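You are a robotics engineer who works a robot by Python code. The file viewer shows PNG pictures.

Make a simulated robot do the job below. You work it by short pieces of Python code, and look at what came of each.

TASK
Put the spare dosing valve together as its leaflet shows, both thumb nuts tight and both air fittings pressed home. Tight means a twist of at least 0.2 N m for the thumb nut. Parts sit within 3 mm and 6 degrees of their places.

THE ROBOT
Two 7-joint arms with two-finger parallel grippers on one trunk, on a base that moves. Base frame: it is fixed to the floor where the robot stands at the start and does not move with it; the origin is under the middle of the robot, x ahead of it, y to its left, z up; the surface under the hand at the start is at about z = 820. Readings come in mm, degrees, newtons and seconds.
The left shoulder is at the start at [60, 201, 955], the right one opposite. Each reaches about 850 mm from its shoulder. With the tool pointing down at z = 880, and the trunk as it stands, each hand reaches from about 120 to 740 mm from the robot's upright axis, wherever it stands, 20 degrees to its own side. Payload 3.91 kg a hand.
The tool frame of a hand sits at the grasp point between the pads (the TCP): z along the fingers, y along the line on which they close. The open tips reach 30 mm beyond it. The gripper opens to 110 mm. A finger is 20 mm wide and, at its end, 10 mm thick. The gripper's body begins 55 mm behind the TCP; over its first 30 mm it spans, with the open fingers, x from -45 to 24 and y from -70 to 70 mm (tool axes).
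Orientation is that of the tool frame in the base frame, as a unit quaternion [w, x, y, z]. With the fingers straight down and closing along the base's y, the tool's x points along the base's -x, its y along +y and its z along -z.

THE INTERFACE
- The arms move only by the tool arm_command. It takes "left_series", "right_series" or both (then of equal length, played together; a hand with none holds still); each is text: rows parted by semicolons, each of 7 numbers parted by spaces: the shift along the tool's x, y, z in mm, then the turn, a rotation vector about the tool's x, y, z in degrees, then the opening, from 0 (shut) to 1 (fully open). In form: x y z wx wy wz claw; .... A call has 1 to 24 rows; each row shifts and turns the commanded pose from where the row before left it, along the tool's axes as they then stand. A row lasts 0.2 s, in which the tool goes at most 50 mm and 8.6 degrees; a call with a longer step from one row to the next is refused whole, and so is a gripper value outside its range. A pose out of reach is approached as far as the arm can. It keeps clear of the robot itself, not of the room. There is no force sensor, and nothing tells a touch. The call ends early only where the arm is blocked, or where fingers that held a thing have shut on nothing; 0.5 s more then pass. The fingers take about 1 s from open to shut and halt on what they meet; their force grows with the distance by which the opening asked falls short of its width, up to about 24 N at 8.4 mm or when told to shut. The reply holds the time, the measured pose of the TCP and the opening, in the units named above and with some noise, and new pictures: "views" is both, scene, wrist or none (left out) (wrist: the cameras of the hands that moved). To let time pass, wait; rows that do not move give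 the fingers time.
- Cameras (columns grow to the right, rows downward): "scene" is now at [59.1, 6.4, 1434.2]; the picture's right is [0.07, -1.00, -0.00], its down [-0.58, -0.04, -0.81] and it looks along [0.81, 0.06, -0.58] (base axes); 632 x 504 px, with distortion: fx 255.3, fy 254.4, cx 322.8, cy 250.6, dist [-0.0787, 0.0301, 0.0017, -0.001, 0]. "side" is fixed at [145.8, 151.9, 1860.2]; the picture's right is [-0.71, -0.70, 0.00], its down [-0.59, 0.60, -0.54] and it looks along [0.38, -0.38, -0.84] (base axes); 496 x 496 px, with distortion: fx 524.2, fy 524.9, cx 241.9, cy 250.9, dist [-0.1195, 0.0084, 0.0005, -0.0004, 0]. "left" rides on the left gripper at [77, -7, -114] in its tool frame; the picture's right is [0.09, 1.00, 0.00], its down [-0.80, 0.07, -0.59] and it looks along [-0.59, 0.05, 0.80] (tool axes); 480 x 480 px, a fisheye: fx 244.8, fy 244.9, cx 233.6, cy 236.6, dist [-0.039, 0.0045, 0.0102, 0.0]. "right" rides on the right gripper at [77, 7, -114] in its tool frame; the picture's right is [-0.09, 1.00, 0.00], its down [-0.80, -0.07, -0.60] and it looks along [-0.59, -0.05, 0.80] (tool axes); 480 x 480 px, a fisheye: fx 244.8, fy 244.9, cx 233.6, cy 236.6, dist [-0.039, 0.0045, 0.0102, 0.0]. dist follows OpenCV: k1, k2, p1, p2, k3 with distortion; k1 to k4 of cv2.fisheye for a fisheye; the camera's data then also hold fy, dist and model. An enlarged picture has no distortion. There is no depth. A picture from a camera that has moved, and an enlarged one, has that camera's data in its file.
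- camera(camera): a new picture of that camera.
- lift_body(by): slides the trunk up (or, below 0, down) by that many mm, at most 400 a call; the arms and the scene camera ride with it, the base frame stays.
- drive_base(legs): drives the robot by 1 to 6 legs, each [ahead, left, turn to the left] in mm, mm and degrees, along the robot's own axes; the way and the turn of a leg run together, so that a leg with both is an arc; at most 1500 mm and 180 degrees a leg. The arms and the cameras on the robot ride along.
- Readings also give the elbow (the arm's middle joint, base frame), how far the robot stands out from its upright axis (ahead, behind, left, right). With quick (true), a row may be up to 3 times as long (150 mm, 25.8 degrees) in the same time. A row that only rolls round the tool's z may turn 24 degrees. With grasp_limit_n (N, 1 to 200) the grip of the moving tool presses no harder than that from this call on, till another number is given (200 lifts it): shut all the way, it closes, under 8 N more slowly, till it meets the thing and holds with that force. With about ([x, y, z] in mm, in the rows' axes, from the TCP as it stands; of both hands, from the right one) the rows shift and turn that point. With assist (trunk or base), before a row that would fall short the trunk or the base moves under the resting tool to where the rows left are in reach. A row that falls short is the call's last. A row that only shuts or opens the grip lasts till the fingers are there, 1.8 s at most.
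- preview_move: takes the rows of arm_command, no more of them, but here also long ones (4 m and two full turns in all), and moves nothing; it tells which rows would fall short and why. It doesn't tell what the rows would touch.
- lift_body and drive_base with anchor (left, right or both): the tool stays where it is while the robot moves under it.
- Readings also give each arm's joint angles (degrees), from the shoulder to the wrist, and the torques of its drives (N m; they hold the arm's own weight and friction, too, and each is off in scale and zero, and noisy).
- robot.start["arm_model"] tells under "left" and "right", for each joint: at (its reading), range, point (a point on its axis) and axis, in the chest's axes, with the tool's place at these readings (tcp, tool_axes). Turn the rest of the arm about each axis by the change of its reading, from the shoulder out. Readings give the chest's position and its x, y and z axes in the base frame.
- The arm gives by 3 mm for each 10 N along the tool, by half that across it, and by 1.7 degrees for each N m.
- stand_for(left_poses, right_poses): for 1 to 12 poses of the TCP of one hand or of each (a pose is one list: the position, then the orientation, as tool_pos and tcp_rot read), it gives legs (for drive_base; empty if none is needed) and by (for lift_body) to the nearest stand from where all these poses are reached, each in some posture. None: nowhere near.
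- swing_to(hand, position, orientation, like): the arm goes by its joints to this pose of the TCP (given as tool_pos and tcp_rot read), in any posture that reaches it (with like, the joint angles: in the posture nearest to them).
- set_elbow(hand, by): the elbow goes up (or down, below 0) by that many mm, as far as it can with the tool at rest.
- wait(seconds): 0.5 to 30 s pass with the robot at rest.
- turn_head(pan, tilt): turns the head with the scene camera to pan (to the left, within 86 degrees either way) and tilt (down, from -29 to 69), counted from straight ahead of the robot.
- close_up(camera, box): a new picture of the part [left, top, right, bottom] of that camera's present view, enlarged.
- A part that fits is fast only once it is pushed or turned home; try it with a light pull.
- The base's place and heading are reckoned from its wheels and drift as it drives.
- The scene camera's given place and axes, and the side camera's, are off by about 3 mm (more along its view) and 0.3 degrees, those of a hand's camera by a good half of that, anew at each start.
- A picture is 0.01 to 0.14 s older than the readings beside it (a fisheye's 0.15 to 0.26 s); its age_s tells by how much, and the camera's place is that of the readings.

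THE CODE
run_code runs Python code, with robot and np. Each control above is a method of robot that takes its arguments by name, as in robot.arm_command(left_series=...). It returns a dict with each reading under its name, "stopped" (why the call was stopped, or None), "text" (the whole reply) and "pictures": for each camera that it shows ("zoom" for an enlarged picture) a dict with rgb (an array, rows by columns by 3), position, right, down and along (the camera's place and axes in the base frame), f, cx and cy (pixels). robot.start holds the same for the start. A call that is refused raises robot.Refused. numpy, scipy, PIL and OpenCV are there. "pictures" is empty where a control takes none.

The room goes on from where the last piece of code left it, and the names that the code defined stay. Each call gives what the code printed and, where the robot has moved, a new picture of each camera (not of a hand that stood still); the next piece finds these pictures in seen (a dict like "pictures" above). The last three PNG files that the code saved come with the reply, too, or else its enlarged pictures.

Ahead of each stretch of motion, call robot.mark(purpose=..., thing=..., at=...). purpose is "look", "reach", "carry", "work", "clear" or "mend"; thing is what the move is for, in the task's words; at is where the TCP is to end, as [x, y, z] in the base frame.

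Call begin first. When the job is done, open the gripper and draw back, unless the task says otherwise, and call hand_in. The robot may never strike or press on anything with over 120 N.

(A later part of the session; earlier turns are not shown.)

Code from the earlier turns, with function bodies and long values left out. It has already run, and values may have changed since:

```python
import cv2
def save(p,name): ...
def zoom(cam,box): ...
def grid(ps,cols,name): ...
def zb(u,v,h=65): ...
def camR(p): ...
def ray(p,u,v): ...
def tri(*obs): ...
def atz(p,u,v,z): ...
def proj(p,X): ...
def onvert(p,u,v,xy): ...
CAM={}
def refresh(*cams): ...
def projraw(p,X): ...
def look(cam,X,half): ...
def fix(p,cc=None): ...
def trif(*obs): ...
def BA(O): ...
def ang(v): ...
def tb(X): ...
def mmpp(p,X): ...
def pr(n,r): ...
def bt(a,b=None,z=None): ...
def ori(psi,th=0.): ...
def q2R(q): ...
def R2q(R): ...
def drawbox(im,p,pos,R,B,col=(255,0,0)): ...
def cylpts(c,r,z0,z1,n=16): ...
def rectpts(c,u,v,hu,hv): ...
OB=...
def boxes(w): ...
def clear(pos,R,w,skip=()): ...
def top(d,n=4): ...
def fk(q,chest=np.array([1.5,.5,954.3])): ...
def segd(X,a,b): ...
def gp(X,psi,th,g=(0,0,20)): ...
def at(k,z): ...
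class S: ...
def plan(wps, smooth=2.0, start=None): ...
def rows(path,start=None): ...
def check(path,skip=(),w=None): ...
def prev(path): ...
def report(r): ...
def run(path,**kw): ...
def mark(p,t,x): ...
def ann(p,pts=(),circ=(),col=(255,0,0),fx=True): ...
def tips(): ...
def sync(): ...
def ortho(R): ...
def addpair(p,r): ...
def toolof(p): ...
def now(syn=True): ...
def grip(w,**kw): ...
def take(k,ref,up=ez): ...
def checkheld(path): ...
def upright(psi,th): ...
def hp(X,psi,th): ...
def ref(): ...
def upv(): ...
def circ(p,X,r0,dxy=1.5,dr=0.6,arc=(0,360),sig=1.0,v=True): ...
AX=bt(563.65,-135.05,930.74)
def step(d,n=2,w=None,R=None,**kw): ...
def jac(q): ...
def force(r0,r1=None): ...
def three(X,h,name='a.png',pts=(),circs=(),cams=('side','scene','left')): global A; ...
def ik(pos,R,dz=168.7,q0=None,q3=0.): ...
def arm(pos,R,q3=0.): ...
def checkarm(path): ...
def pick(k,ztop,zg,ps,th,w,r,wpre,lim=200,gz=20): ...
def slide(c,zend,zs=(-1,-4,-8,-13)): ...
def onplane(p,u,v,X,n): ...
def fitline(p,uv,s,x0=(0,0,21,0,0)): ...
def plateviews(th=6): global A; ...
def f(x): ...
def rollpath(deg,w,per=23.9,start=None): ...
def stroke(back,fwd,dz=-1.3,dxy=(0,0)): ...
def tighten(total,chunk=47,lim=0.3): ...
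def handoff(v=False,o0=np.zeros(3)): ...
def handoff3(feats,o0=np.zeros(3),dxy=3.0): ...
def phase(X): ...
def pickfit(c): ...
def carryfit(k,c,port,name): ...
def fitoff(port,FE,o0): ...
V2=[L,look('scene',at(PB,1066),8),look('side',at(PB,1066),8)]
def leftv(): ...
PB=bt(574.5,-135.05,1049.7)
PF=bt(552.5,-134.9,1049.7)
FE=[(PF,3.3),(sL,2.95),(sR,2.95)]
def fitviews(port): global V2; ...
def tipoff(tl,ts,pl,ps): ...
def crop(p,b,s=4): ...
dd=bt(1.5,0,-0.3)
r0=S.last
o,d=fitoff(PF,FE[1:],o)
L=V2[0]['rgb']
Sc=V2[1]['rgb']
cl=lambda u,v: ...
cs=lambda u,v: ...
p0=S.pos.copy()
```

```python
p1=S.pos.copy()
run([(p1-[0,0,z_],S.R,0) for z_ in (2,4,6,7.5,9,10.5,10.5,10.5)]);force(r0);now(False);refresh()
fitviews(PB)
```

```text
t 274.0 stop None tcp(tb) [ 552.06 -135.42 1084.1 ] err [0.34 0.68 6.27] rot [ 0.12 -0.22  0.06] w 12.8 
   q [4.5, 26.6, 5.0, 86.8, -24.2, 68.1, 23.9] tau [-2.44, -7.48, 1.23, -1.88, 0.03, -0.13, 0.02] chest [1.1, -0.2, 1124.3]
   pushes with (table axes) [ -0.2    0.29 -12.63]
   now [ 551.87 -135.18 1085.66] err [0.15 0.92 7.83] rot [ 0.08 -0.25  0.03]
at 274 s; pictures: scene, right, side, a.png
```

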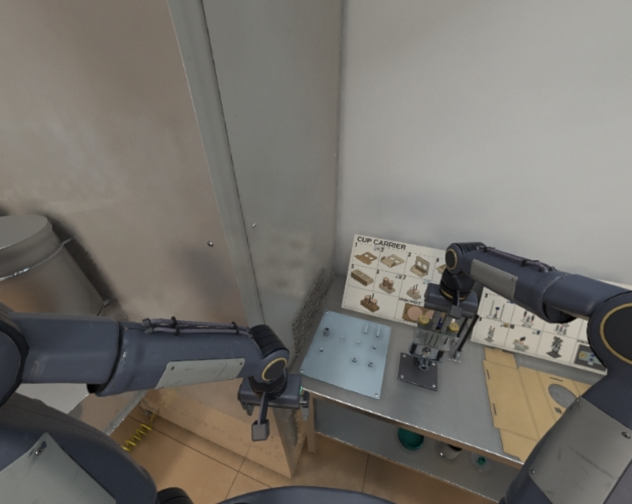

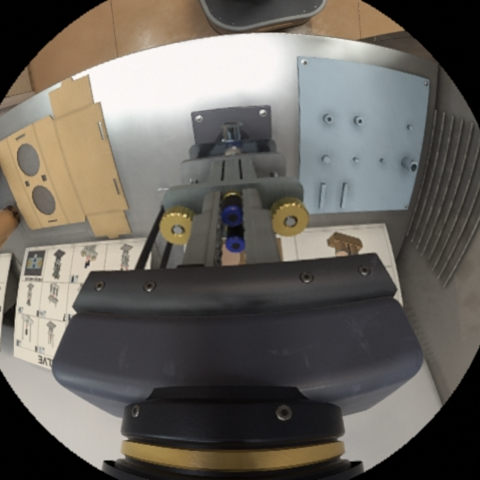

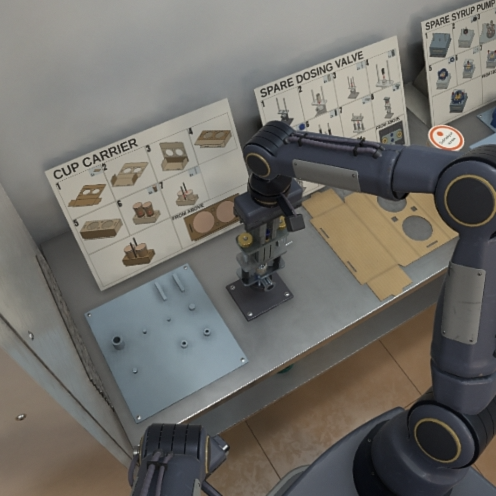

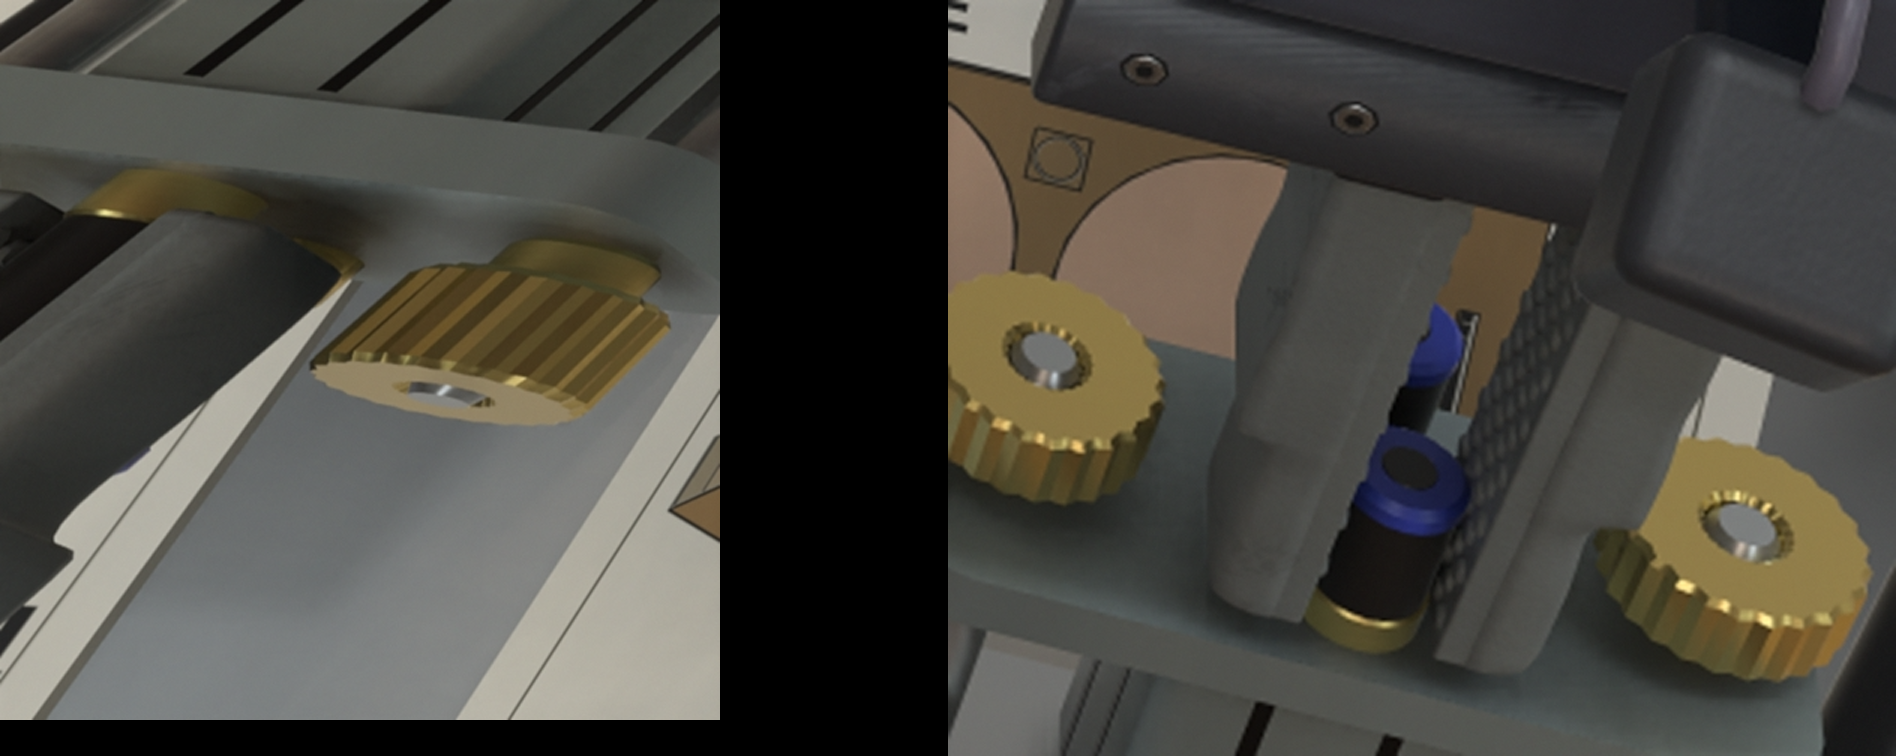

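```python
p2=S.pos.copy()
run([(p2+[0,0,z_],S.R,0) for z_ in (2.5,5,7,8.5,9.4,9.4,9.4)]);force(r0);now(False);refresh()
fitviews(PB)
```

```text
t 275.5 stop None tcp(tb) [ 552.16 -135.39 1084.1 ] err [ 0.44  0.71 -3.13] rot [ 0.01 -0.24  0.06] w 12.8 
   q [4.3, 26.3, 4.9, 87.0, -24.1, 68.2, 24.0] tau [-6.01, -16.04, 3.56, -7.52, 0.24, 0.3, -0.02] chest [3.3, -0.7, 1123.9]
   pushes with (table axes) [-2.35  0.1   9.48]
   now [ 551.41 -135.02 1085.48] err [-0.31  1.07 -1.76] rot [ 0.01 -0.11  0.05]
at 276 s; pictures: scene, side, a.png
```

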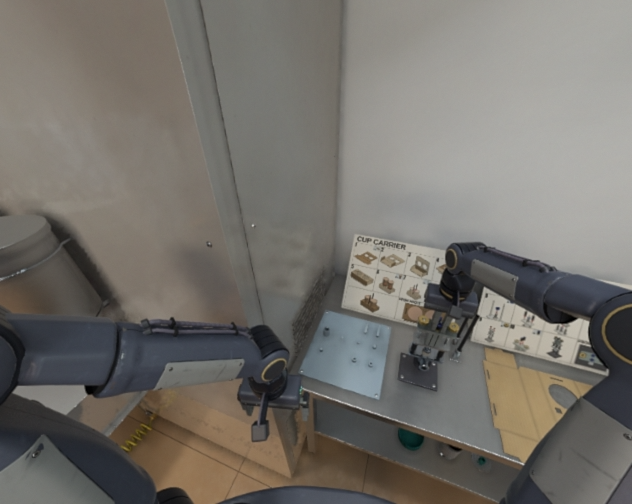

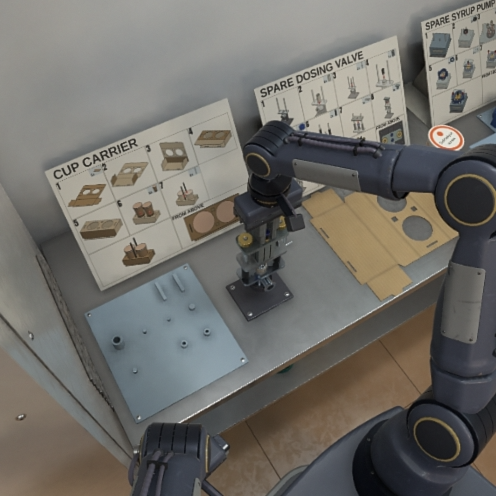

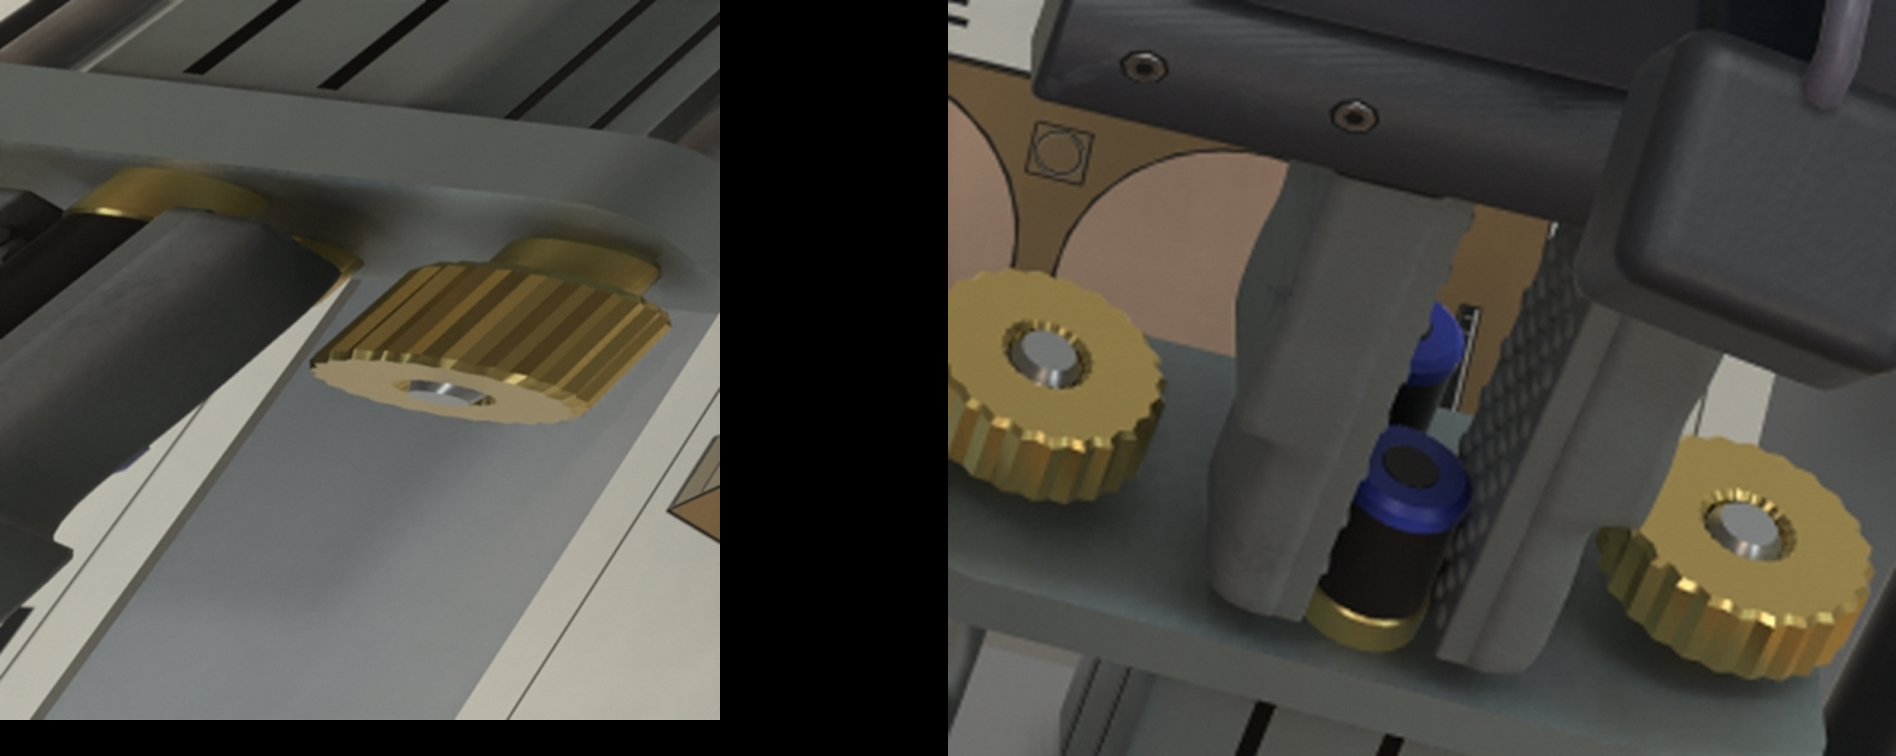

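```python
END=bt(440,-215,1140)
pz=S.pos-[0,0,2.4]
mark('clear','second air fitting',END)
run([(pz,S.R,0),(pz,S.R,22)])
now()
OB['fitIn2']=cylpts(PF,7,1050,1074)
wps=[(S.pos+[0,0,12],S.R,22,12),(S.pos+[0,0,50],S.R,22,20),(END,S.R,110,30)]
path=plan(wps);path=[(p,R,22 if p[2]<1118 else 110) for (p,R,w) in path]
a=check(path);b=checkarm(path);print(np.array([np.r_[tb(c[0]),c[2]] for c in path]));prev(path)
```

```text
t 276.4 stop None tcp(tb) [ 551.83 -134.54 1085.4 ] err [0.11 1.55 0.57] rot [ 0.11 -0.11  0.17] w 21.4 
   q [4.4, 26.4, 4.9, 86.6, -24.0, 68.5, 23.8] tau [-4.4, -12.49, 2.61, -5.74, 0.0, -0.01, 0.01] chest [2.4, -0.9, 1123.7]
   now [ 552.06 -136.31 1085.98] err [ 0.34 -0.21  1.14] rot [-0.02 -0.1   0.09]
10 rows; clear [('nutR', 0.7), ('fitIn2', 2.7), ('nutL', 2.9), ('cylIn', 7.3), ('fitIn', 8.8)]
   arm: forearm-stud 231 ikerr 0.0 q4min 83.0 q6max 75.0 q7 15.0 22.0
[[ 552.06 -136.31 1088.82   22.  ]
 [ 552.06 -136.31 1098.45   22.  ]
 [ 552.06 -136.31 1114.86   22.  ]
 [ 546.94 -139.9  1129.72  110.  ]
 [ 531.34 -150.86 1136.5   110.  ]
 [ 508.38 -166.98 1137.55  110.  ]
 [ 485.15 -183.29 1138.38  110.  ]
 [ 462.05 -199.51 1139.21  110.  ]
 [ 445.8  -210.92 1139.79  110.  ]
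 [ 440.   -215.   1140.    110.  ]]
every row is in reach
at 276 s; pictures: scene, right, side
```

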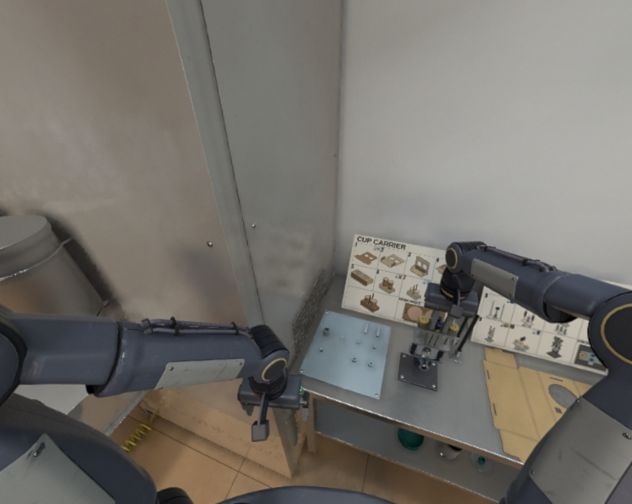

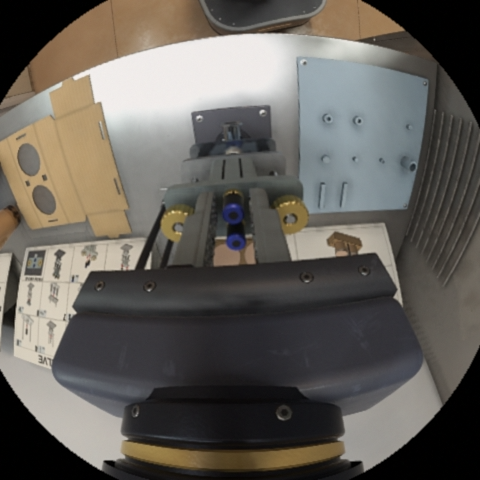

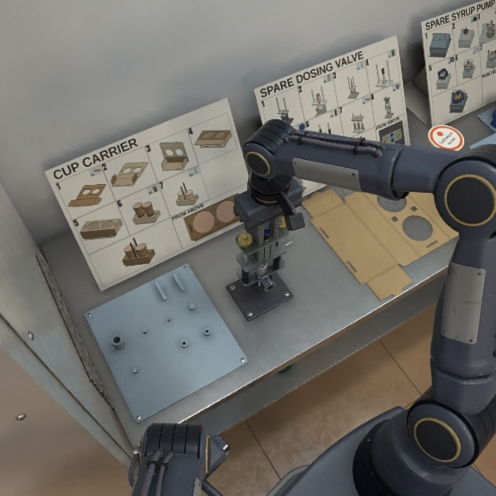

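```python
path=[(p,R,22 if i<4 else 110) for i,(p,R,w) in enumerate(path)]
run(path);now()
three(at(AX,1045),60,name='a.png',cams=('side','scene'))
three(at(AX,940),135,name='b.png',cams=('side','scene','left'))
grid([cv2.resize(leftv()['rgb'][::-1,::-1],None,fx=1.5,fy=1.5)],1,'c.png')
```

```text
t 279.6 stop None tcp(tb) [ 440.74 -213.08 1139.8 ] err [ 0.74  1.92 -0.2 ] rot [-0.03  0.32 -0.03] w 110.2 
   q [8.5, 2.4, 2.7, 104.5, -21.1, 72.2, 15.2] tau [-2.76, -7.85, 2.5, -5.53, -0.01, 0.0, 0.07] chest [1.6, 0.0, 1124.4]
   now [ 439.99 -211.32 1139.98] err [-0.01  3.68 -0.02] rot [ 0.02  0.29 -0.02]
at 280 s; pictures: scene, right, side, a.png, b.png, c.png
```

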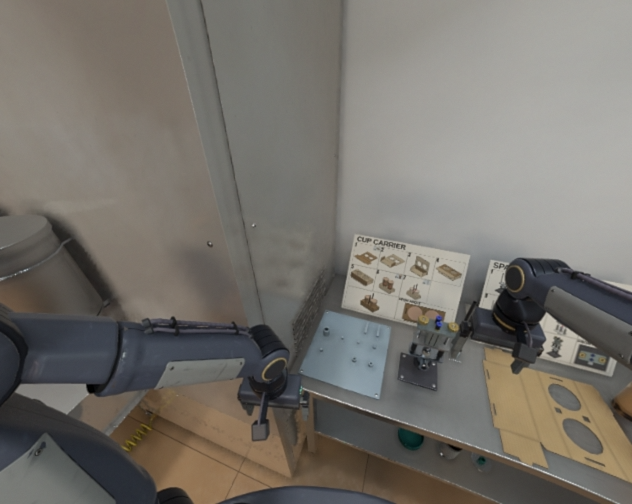

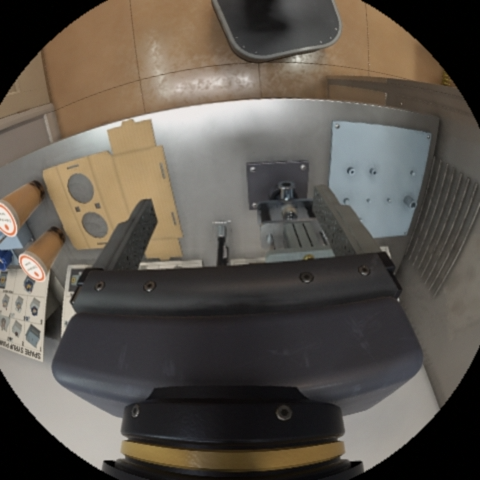

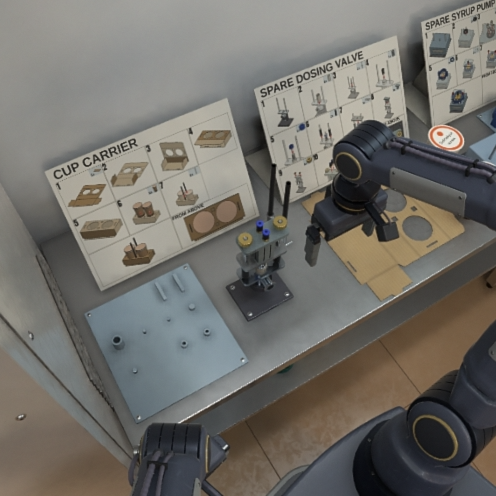

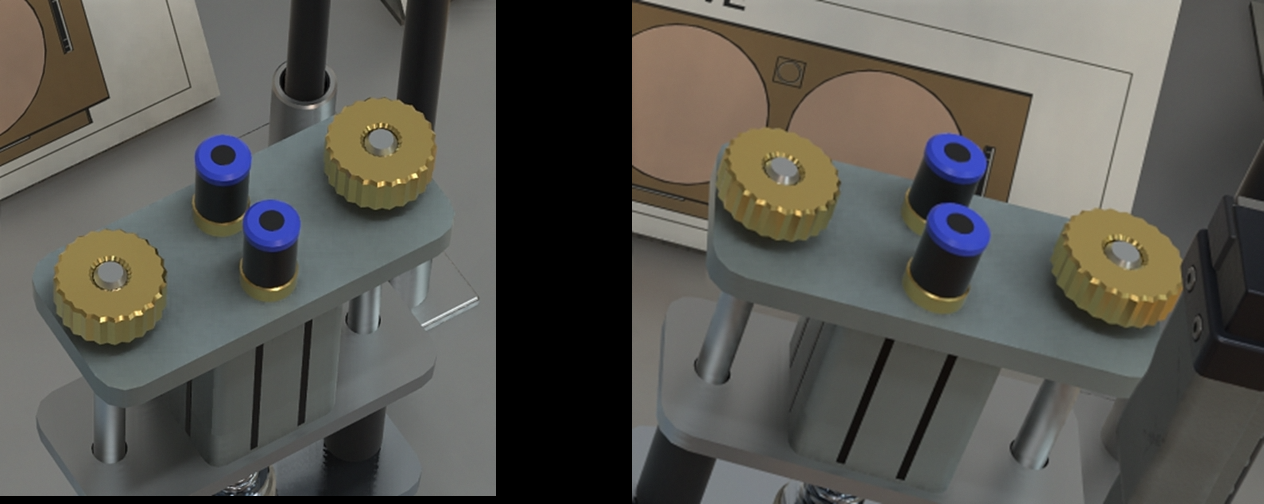

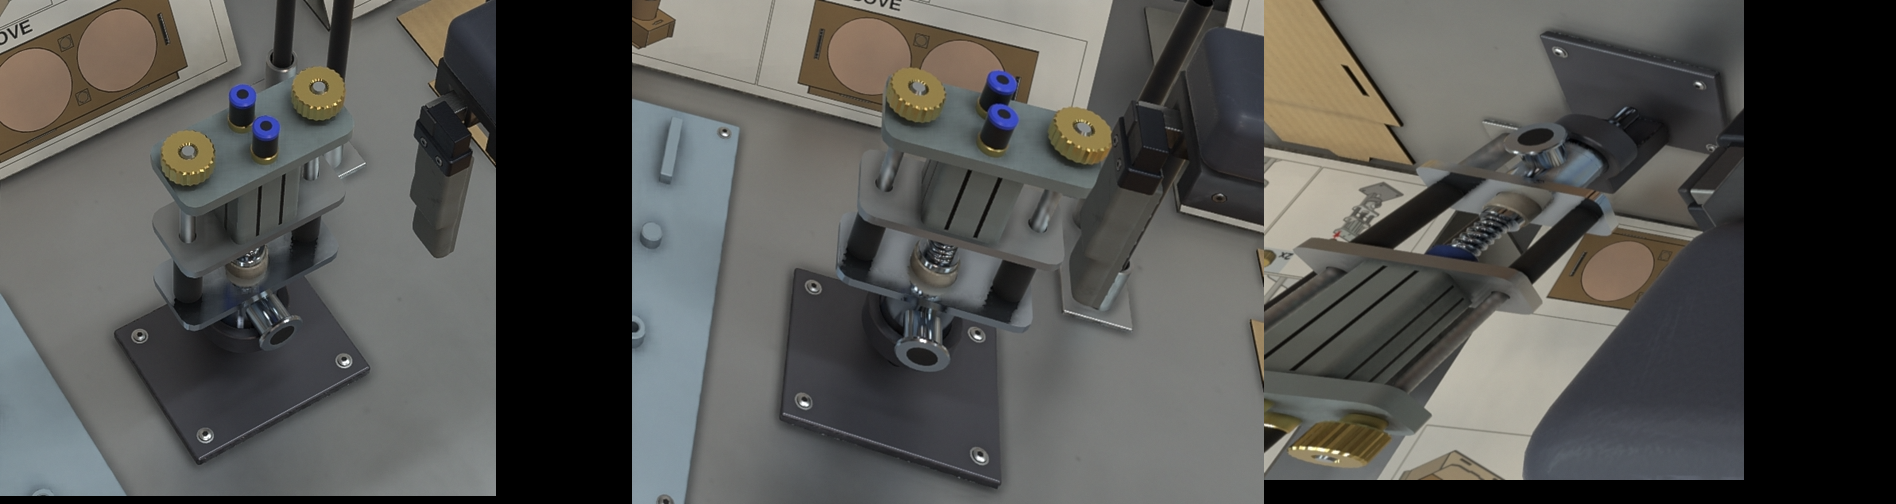

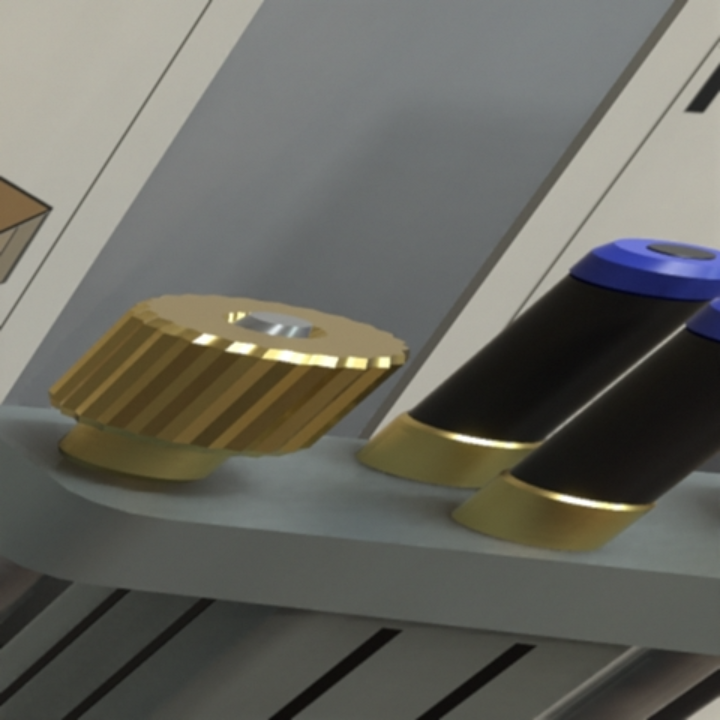

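```python
s0=robot.start['pictures']['side']['rgb'];s1=CAM['side']['rgb']
grid([cv2.resize(x,None,fx=1.8,fy=1.8,interpolation=cv2.INTER_CUBIC) for x in (s0,s1)],2,'a.png')
```

```text
at 280 s; pictures: a.png
```

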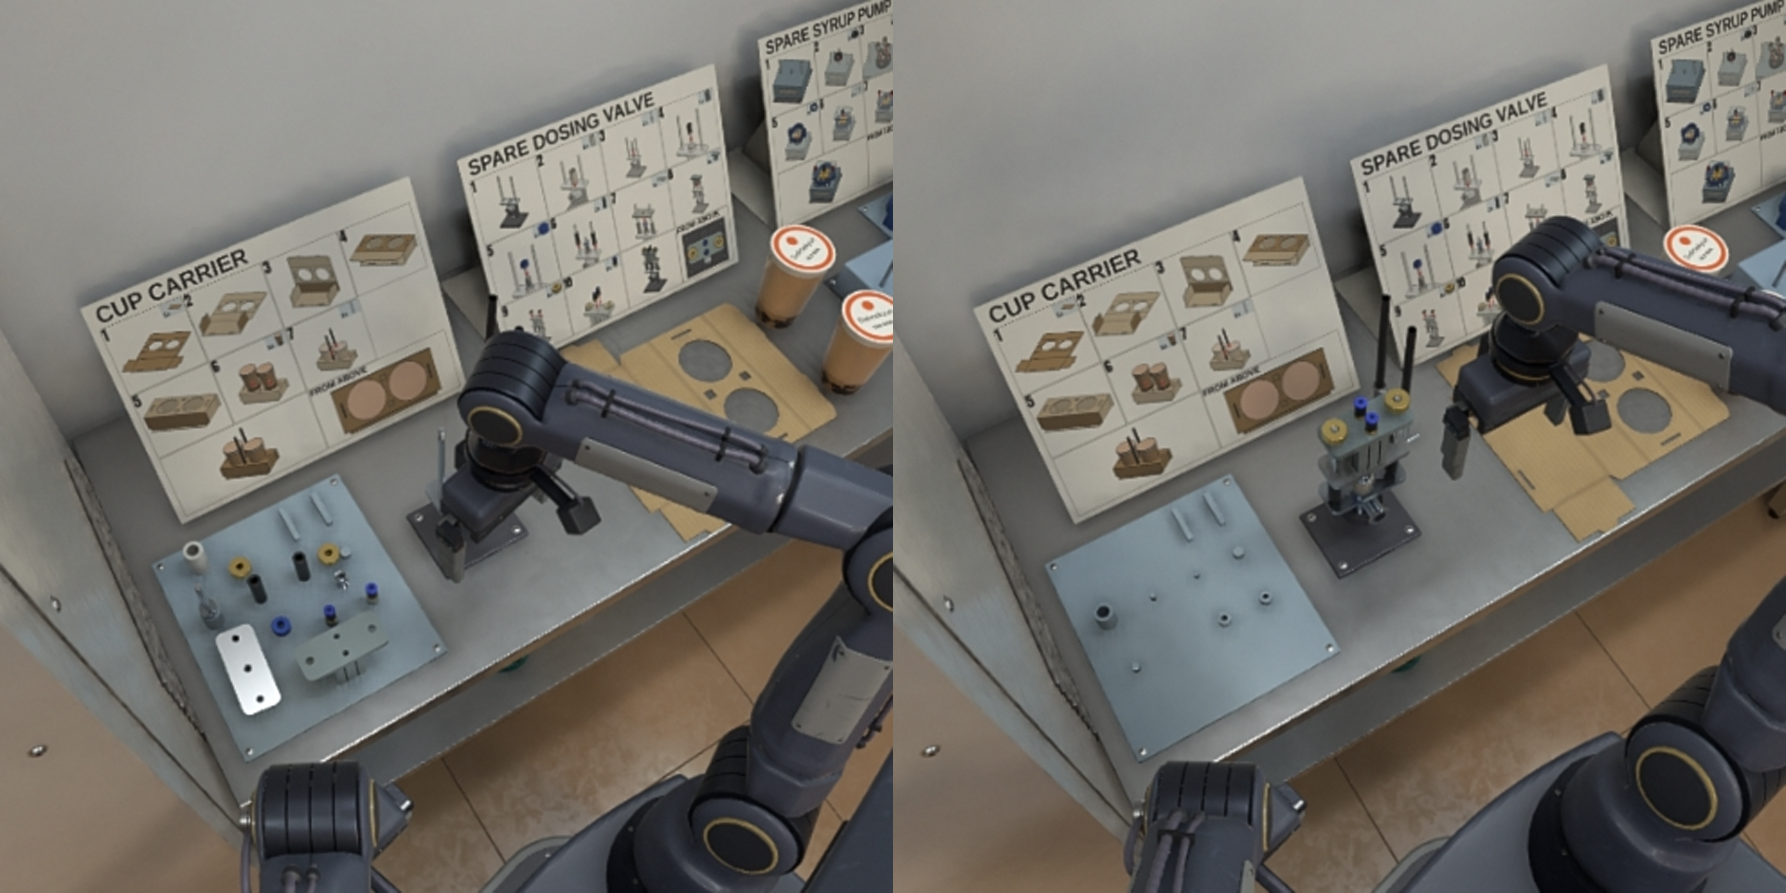

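Request:
hand_in()

```text
Handed in.
```

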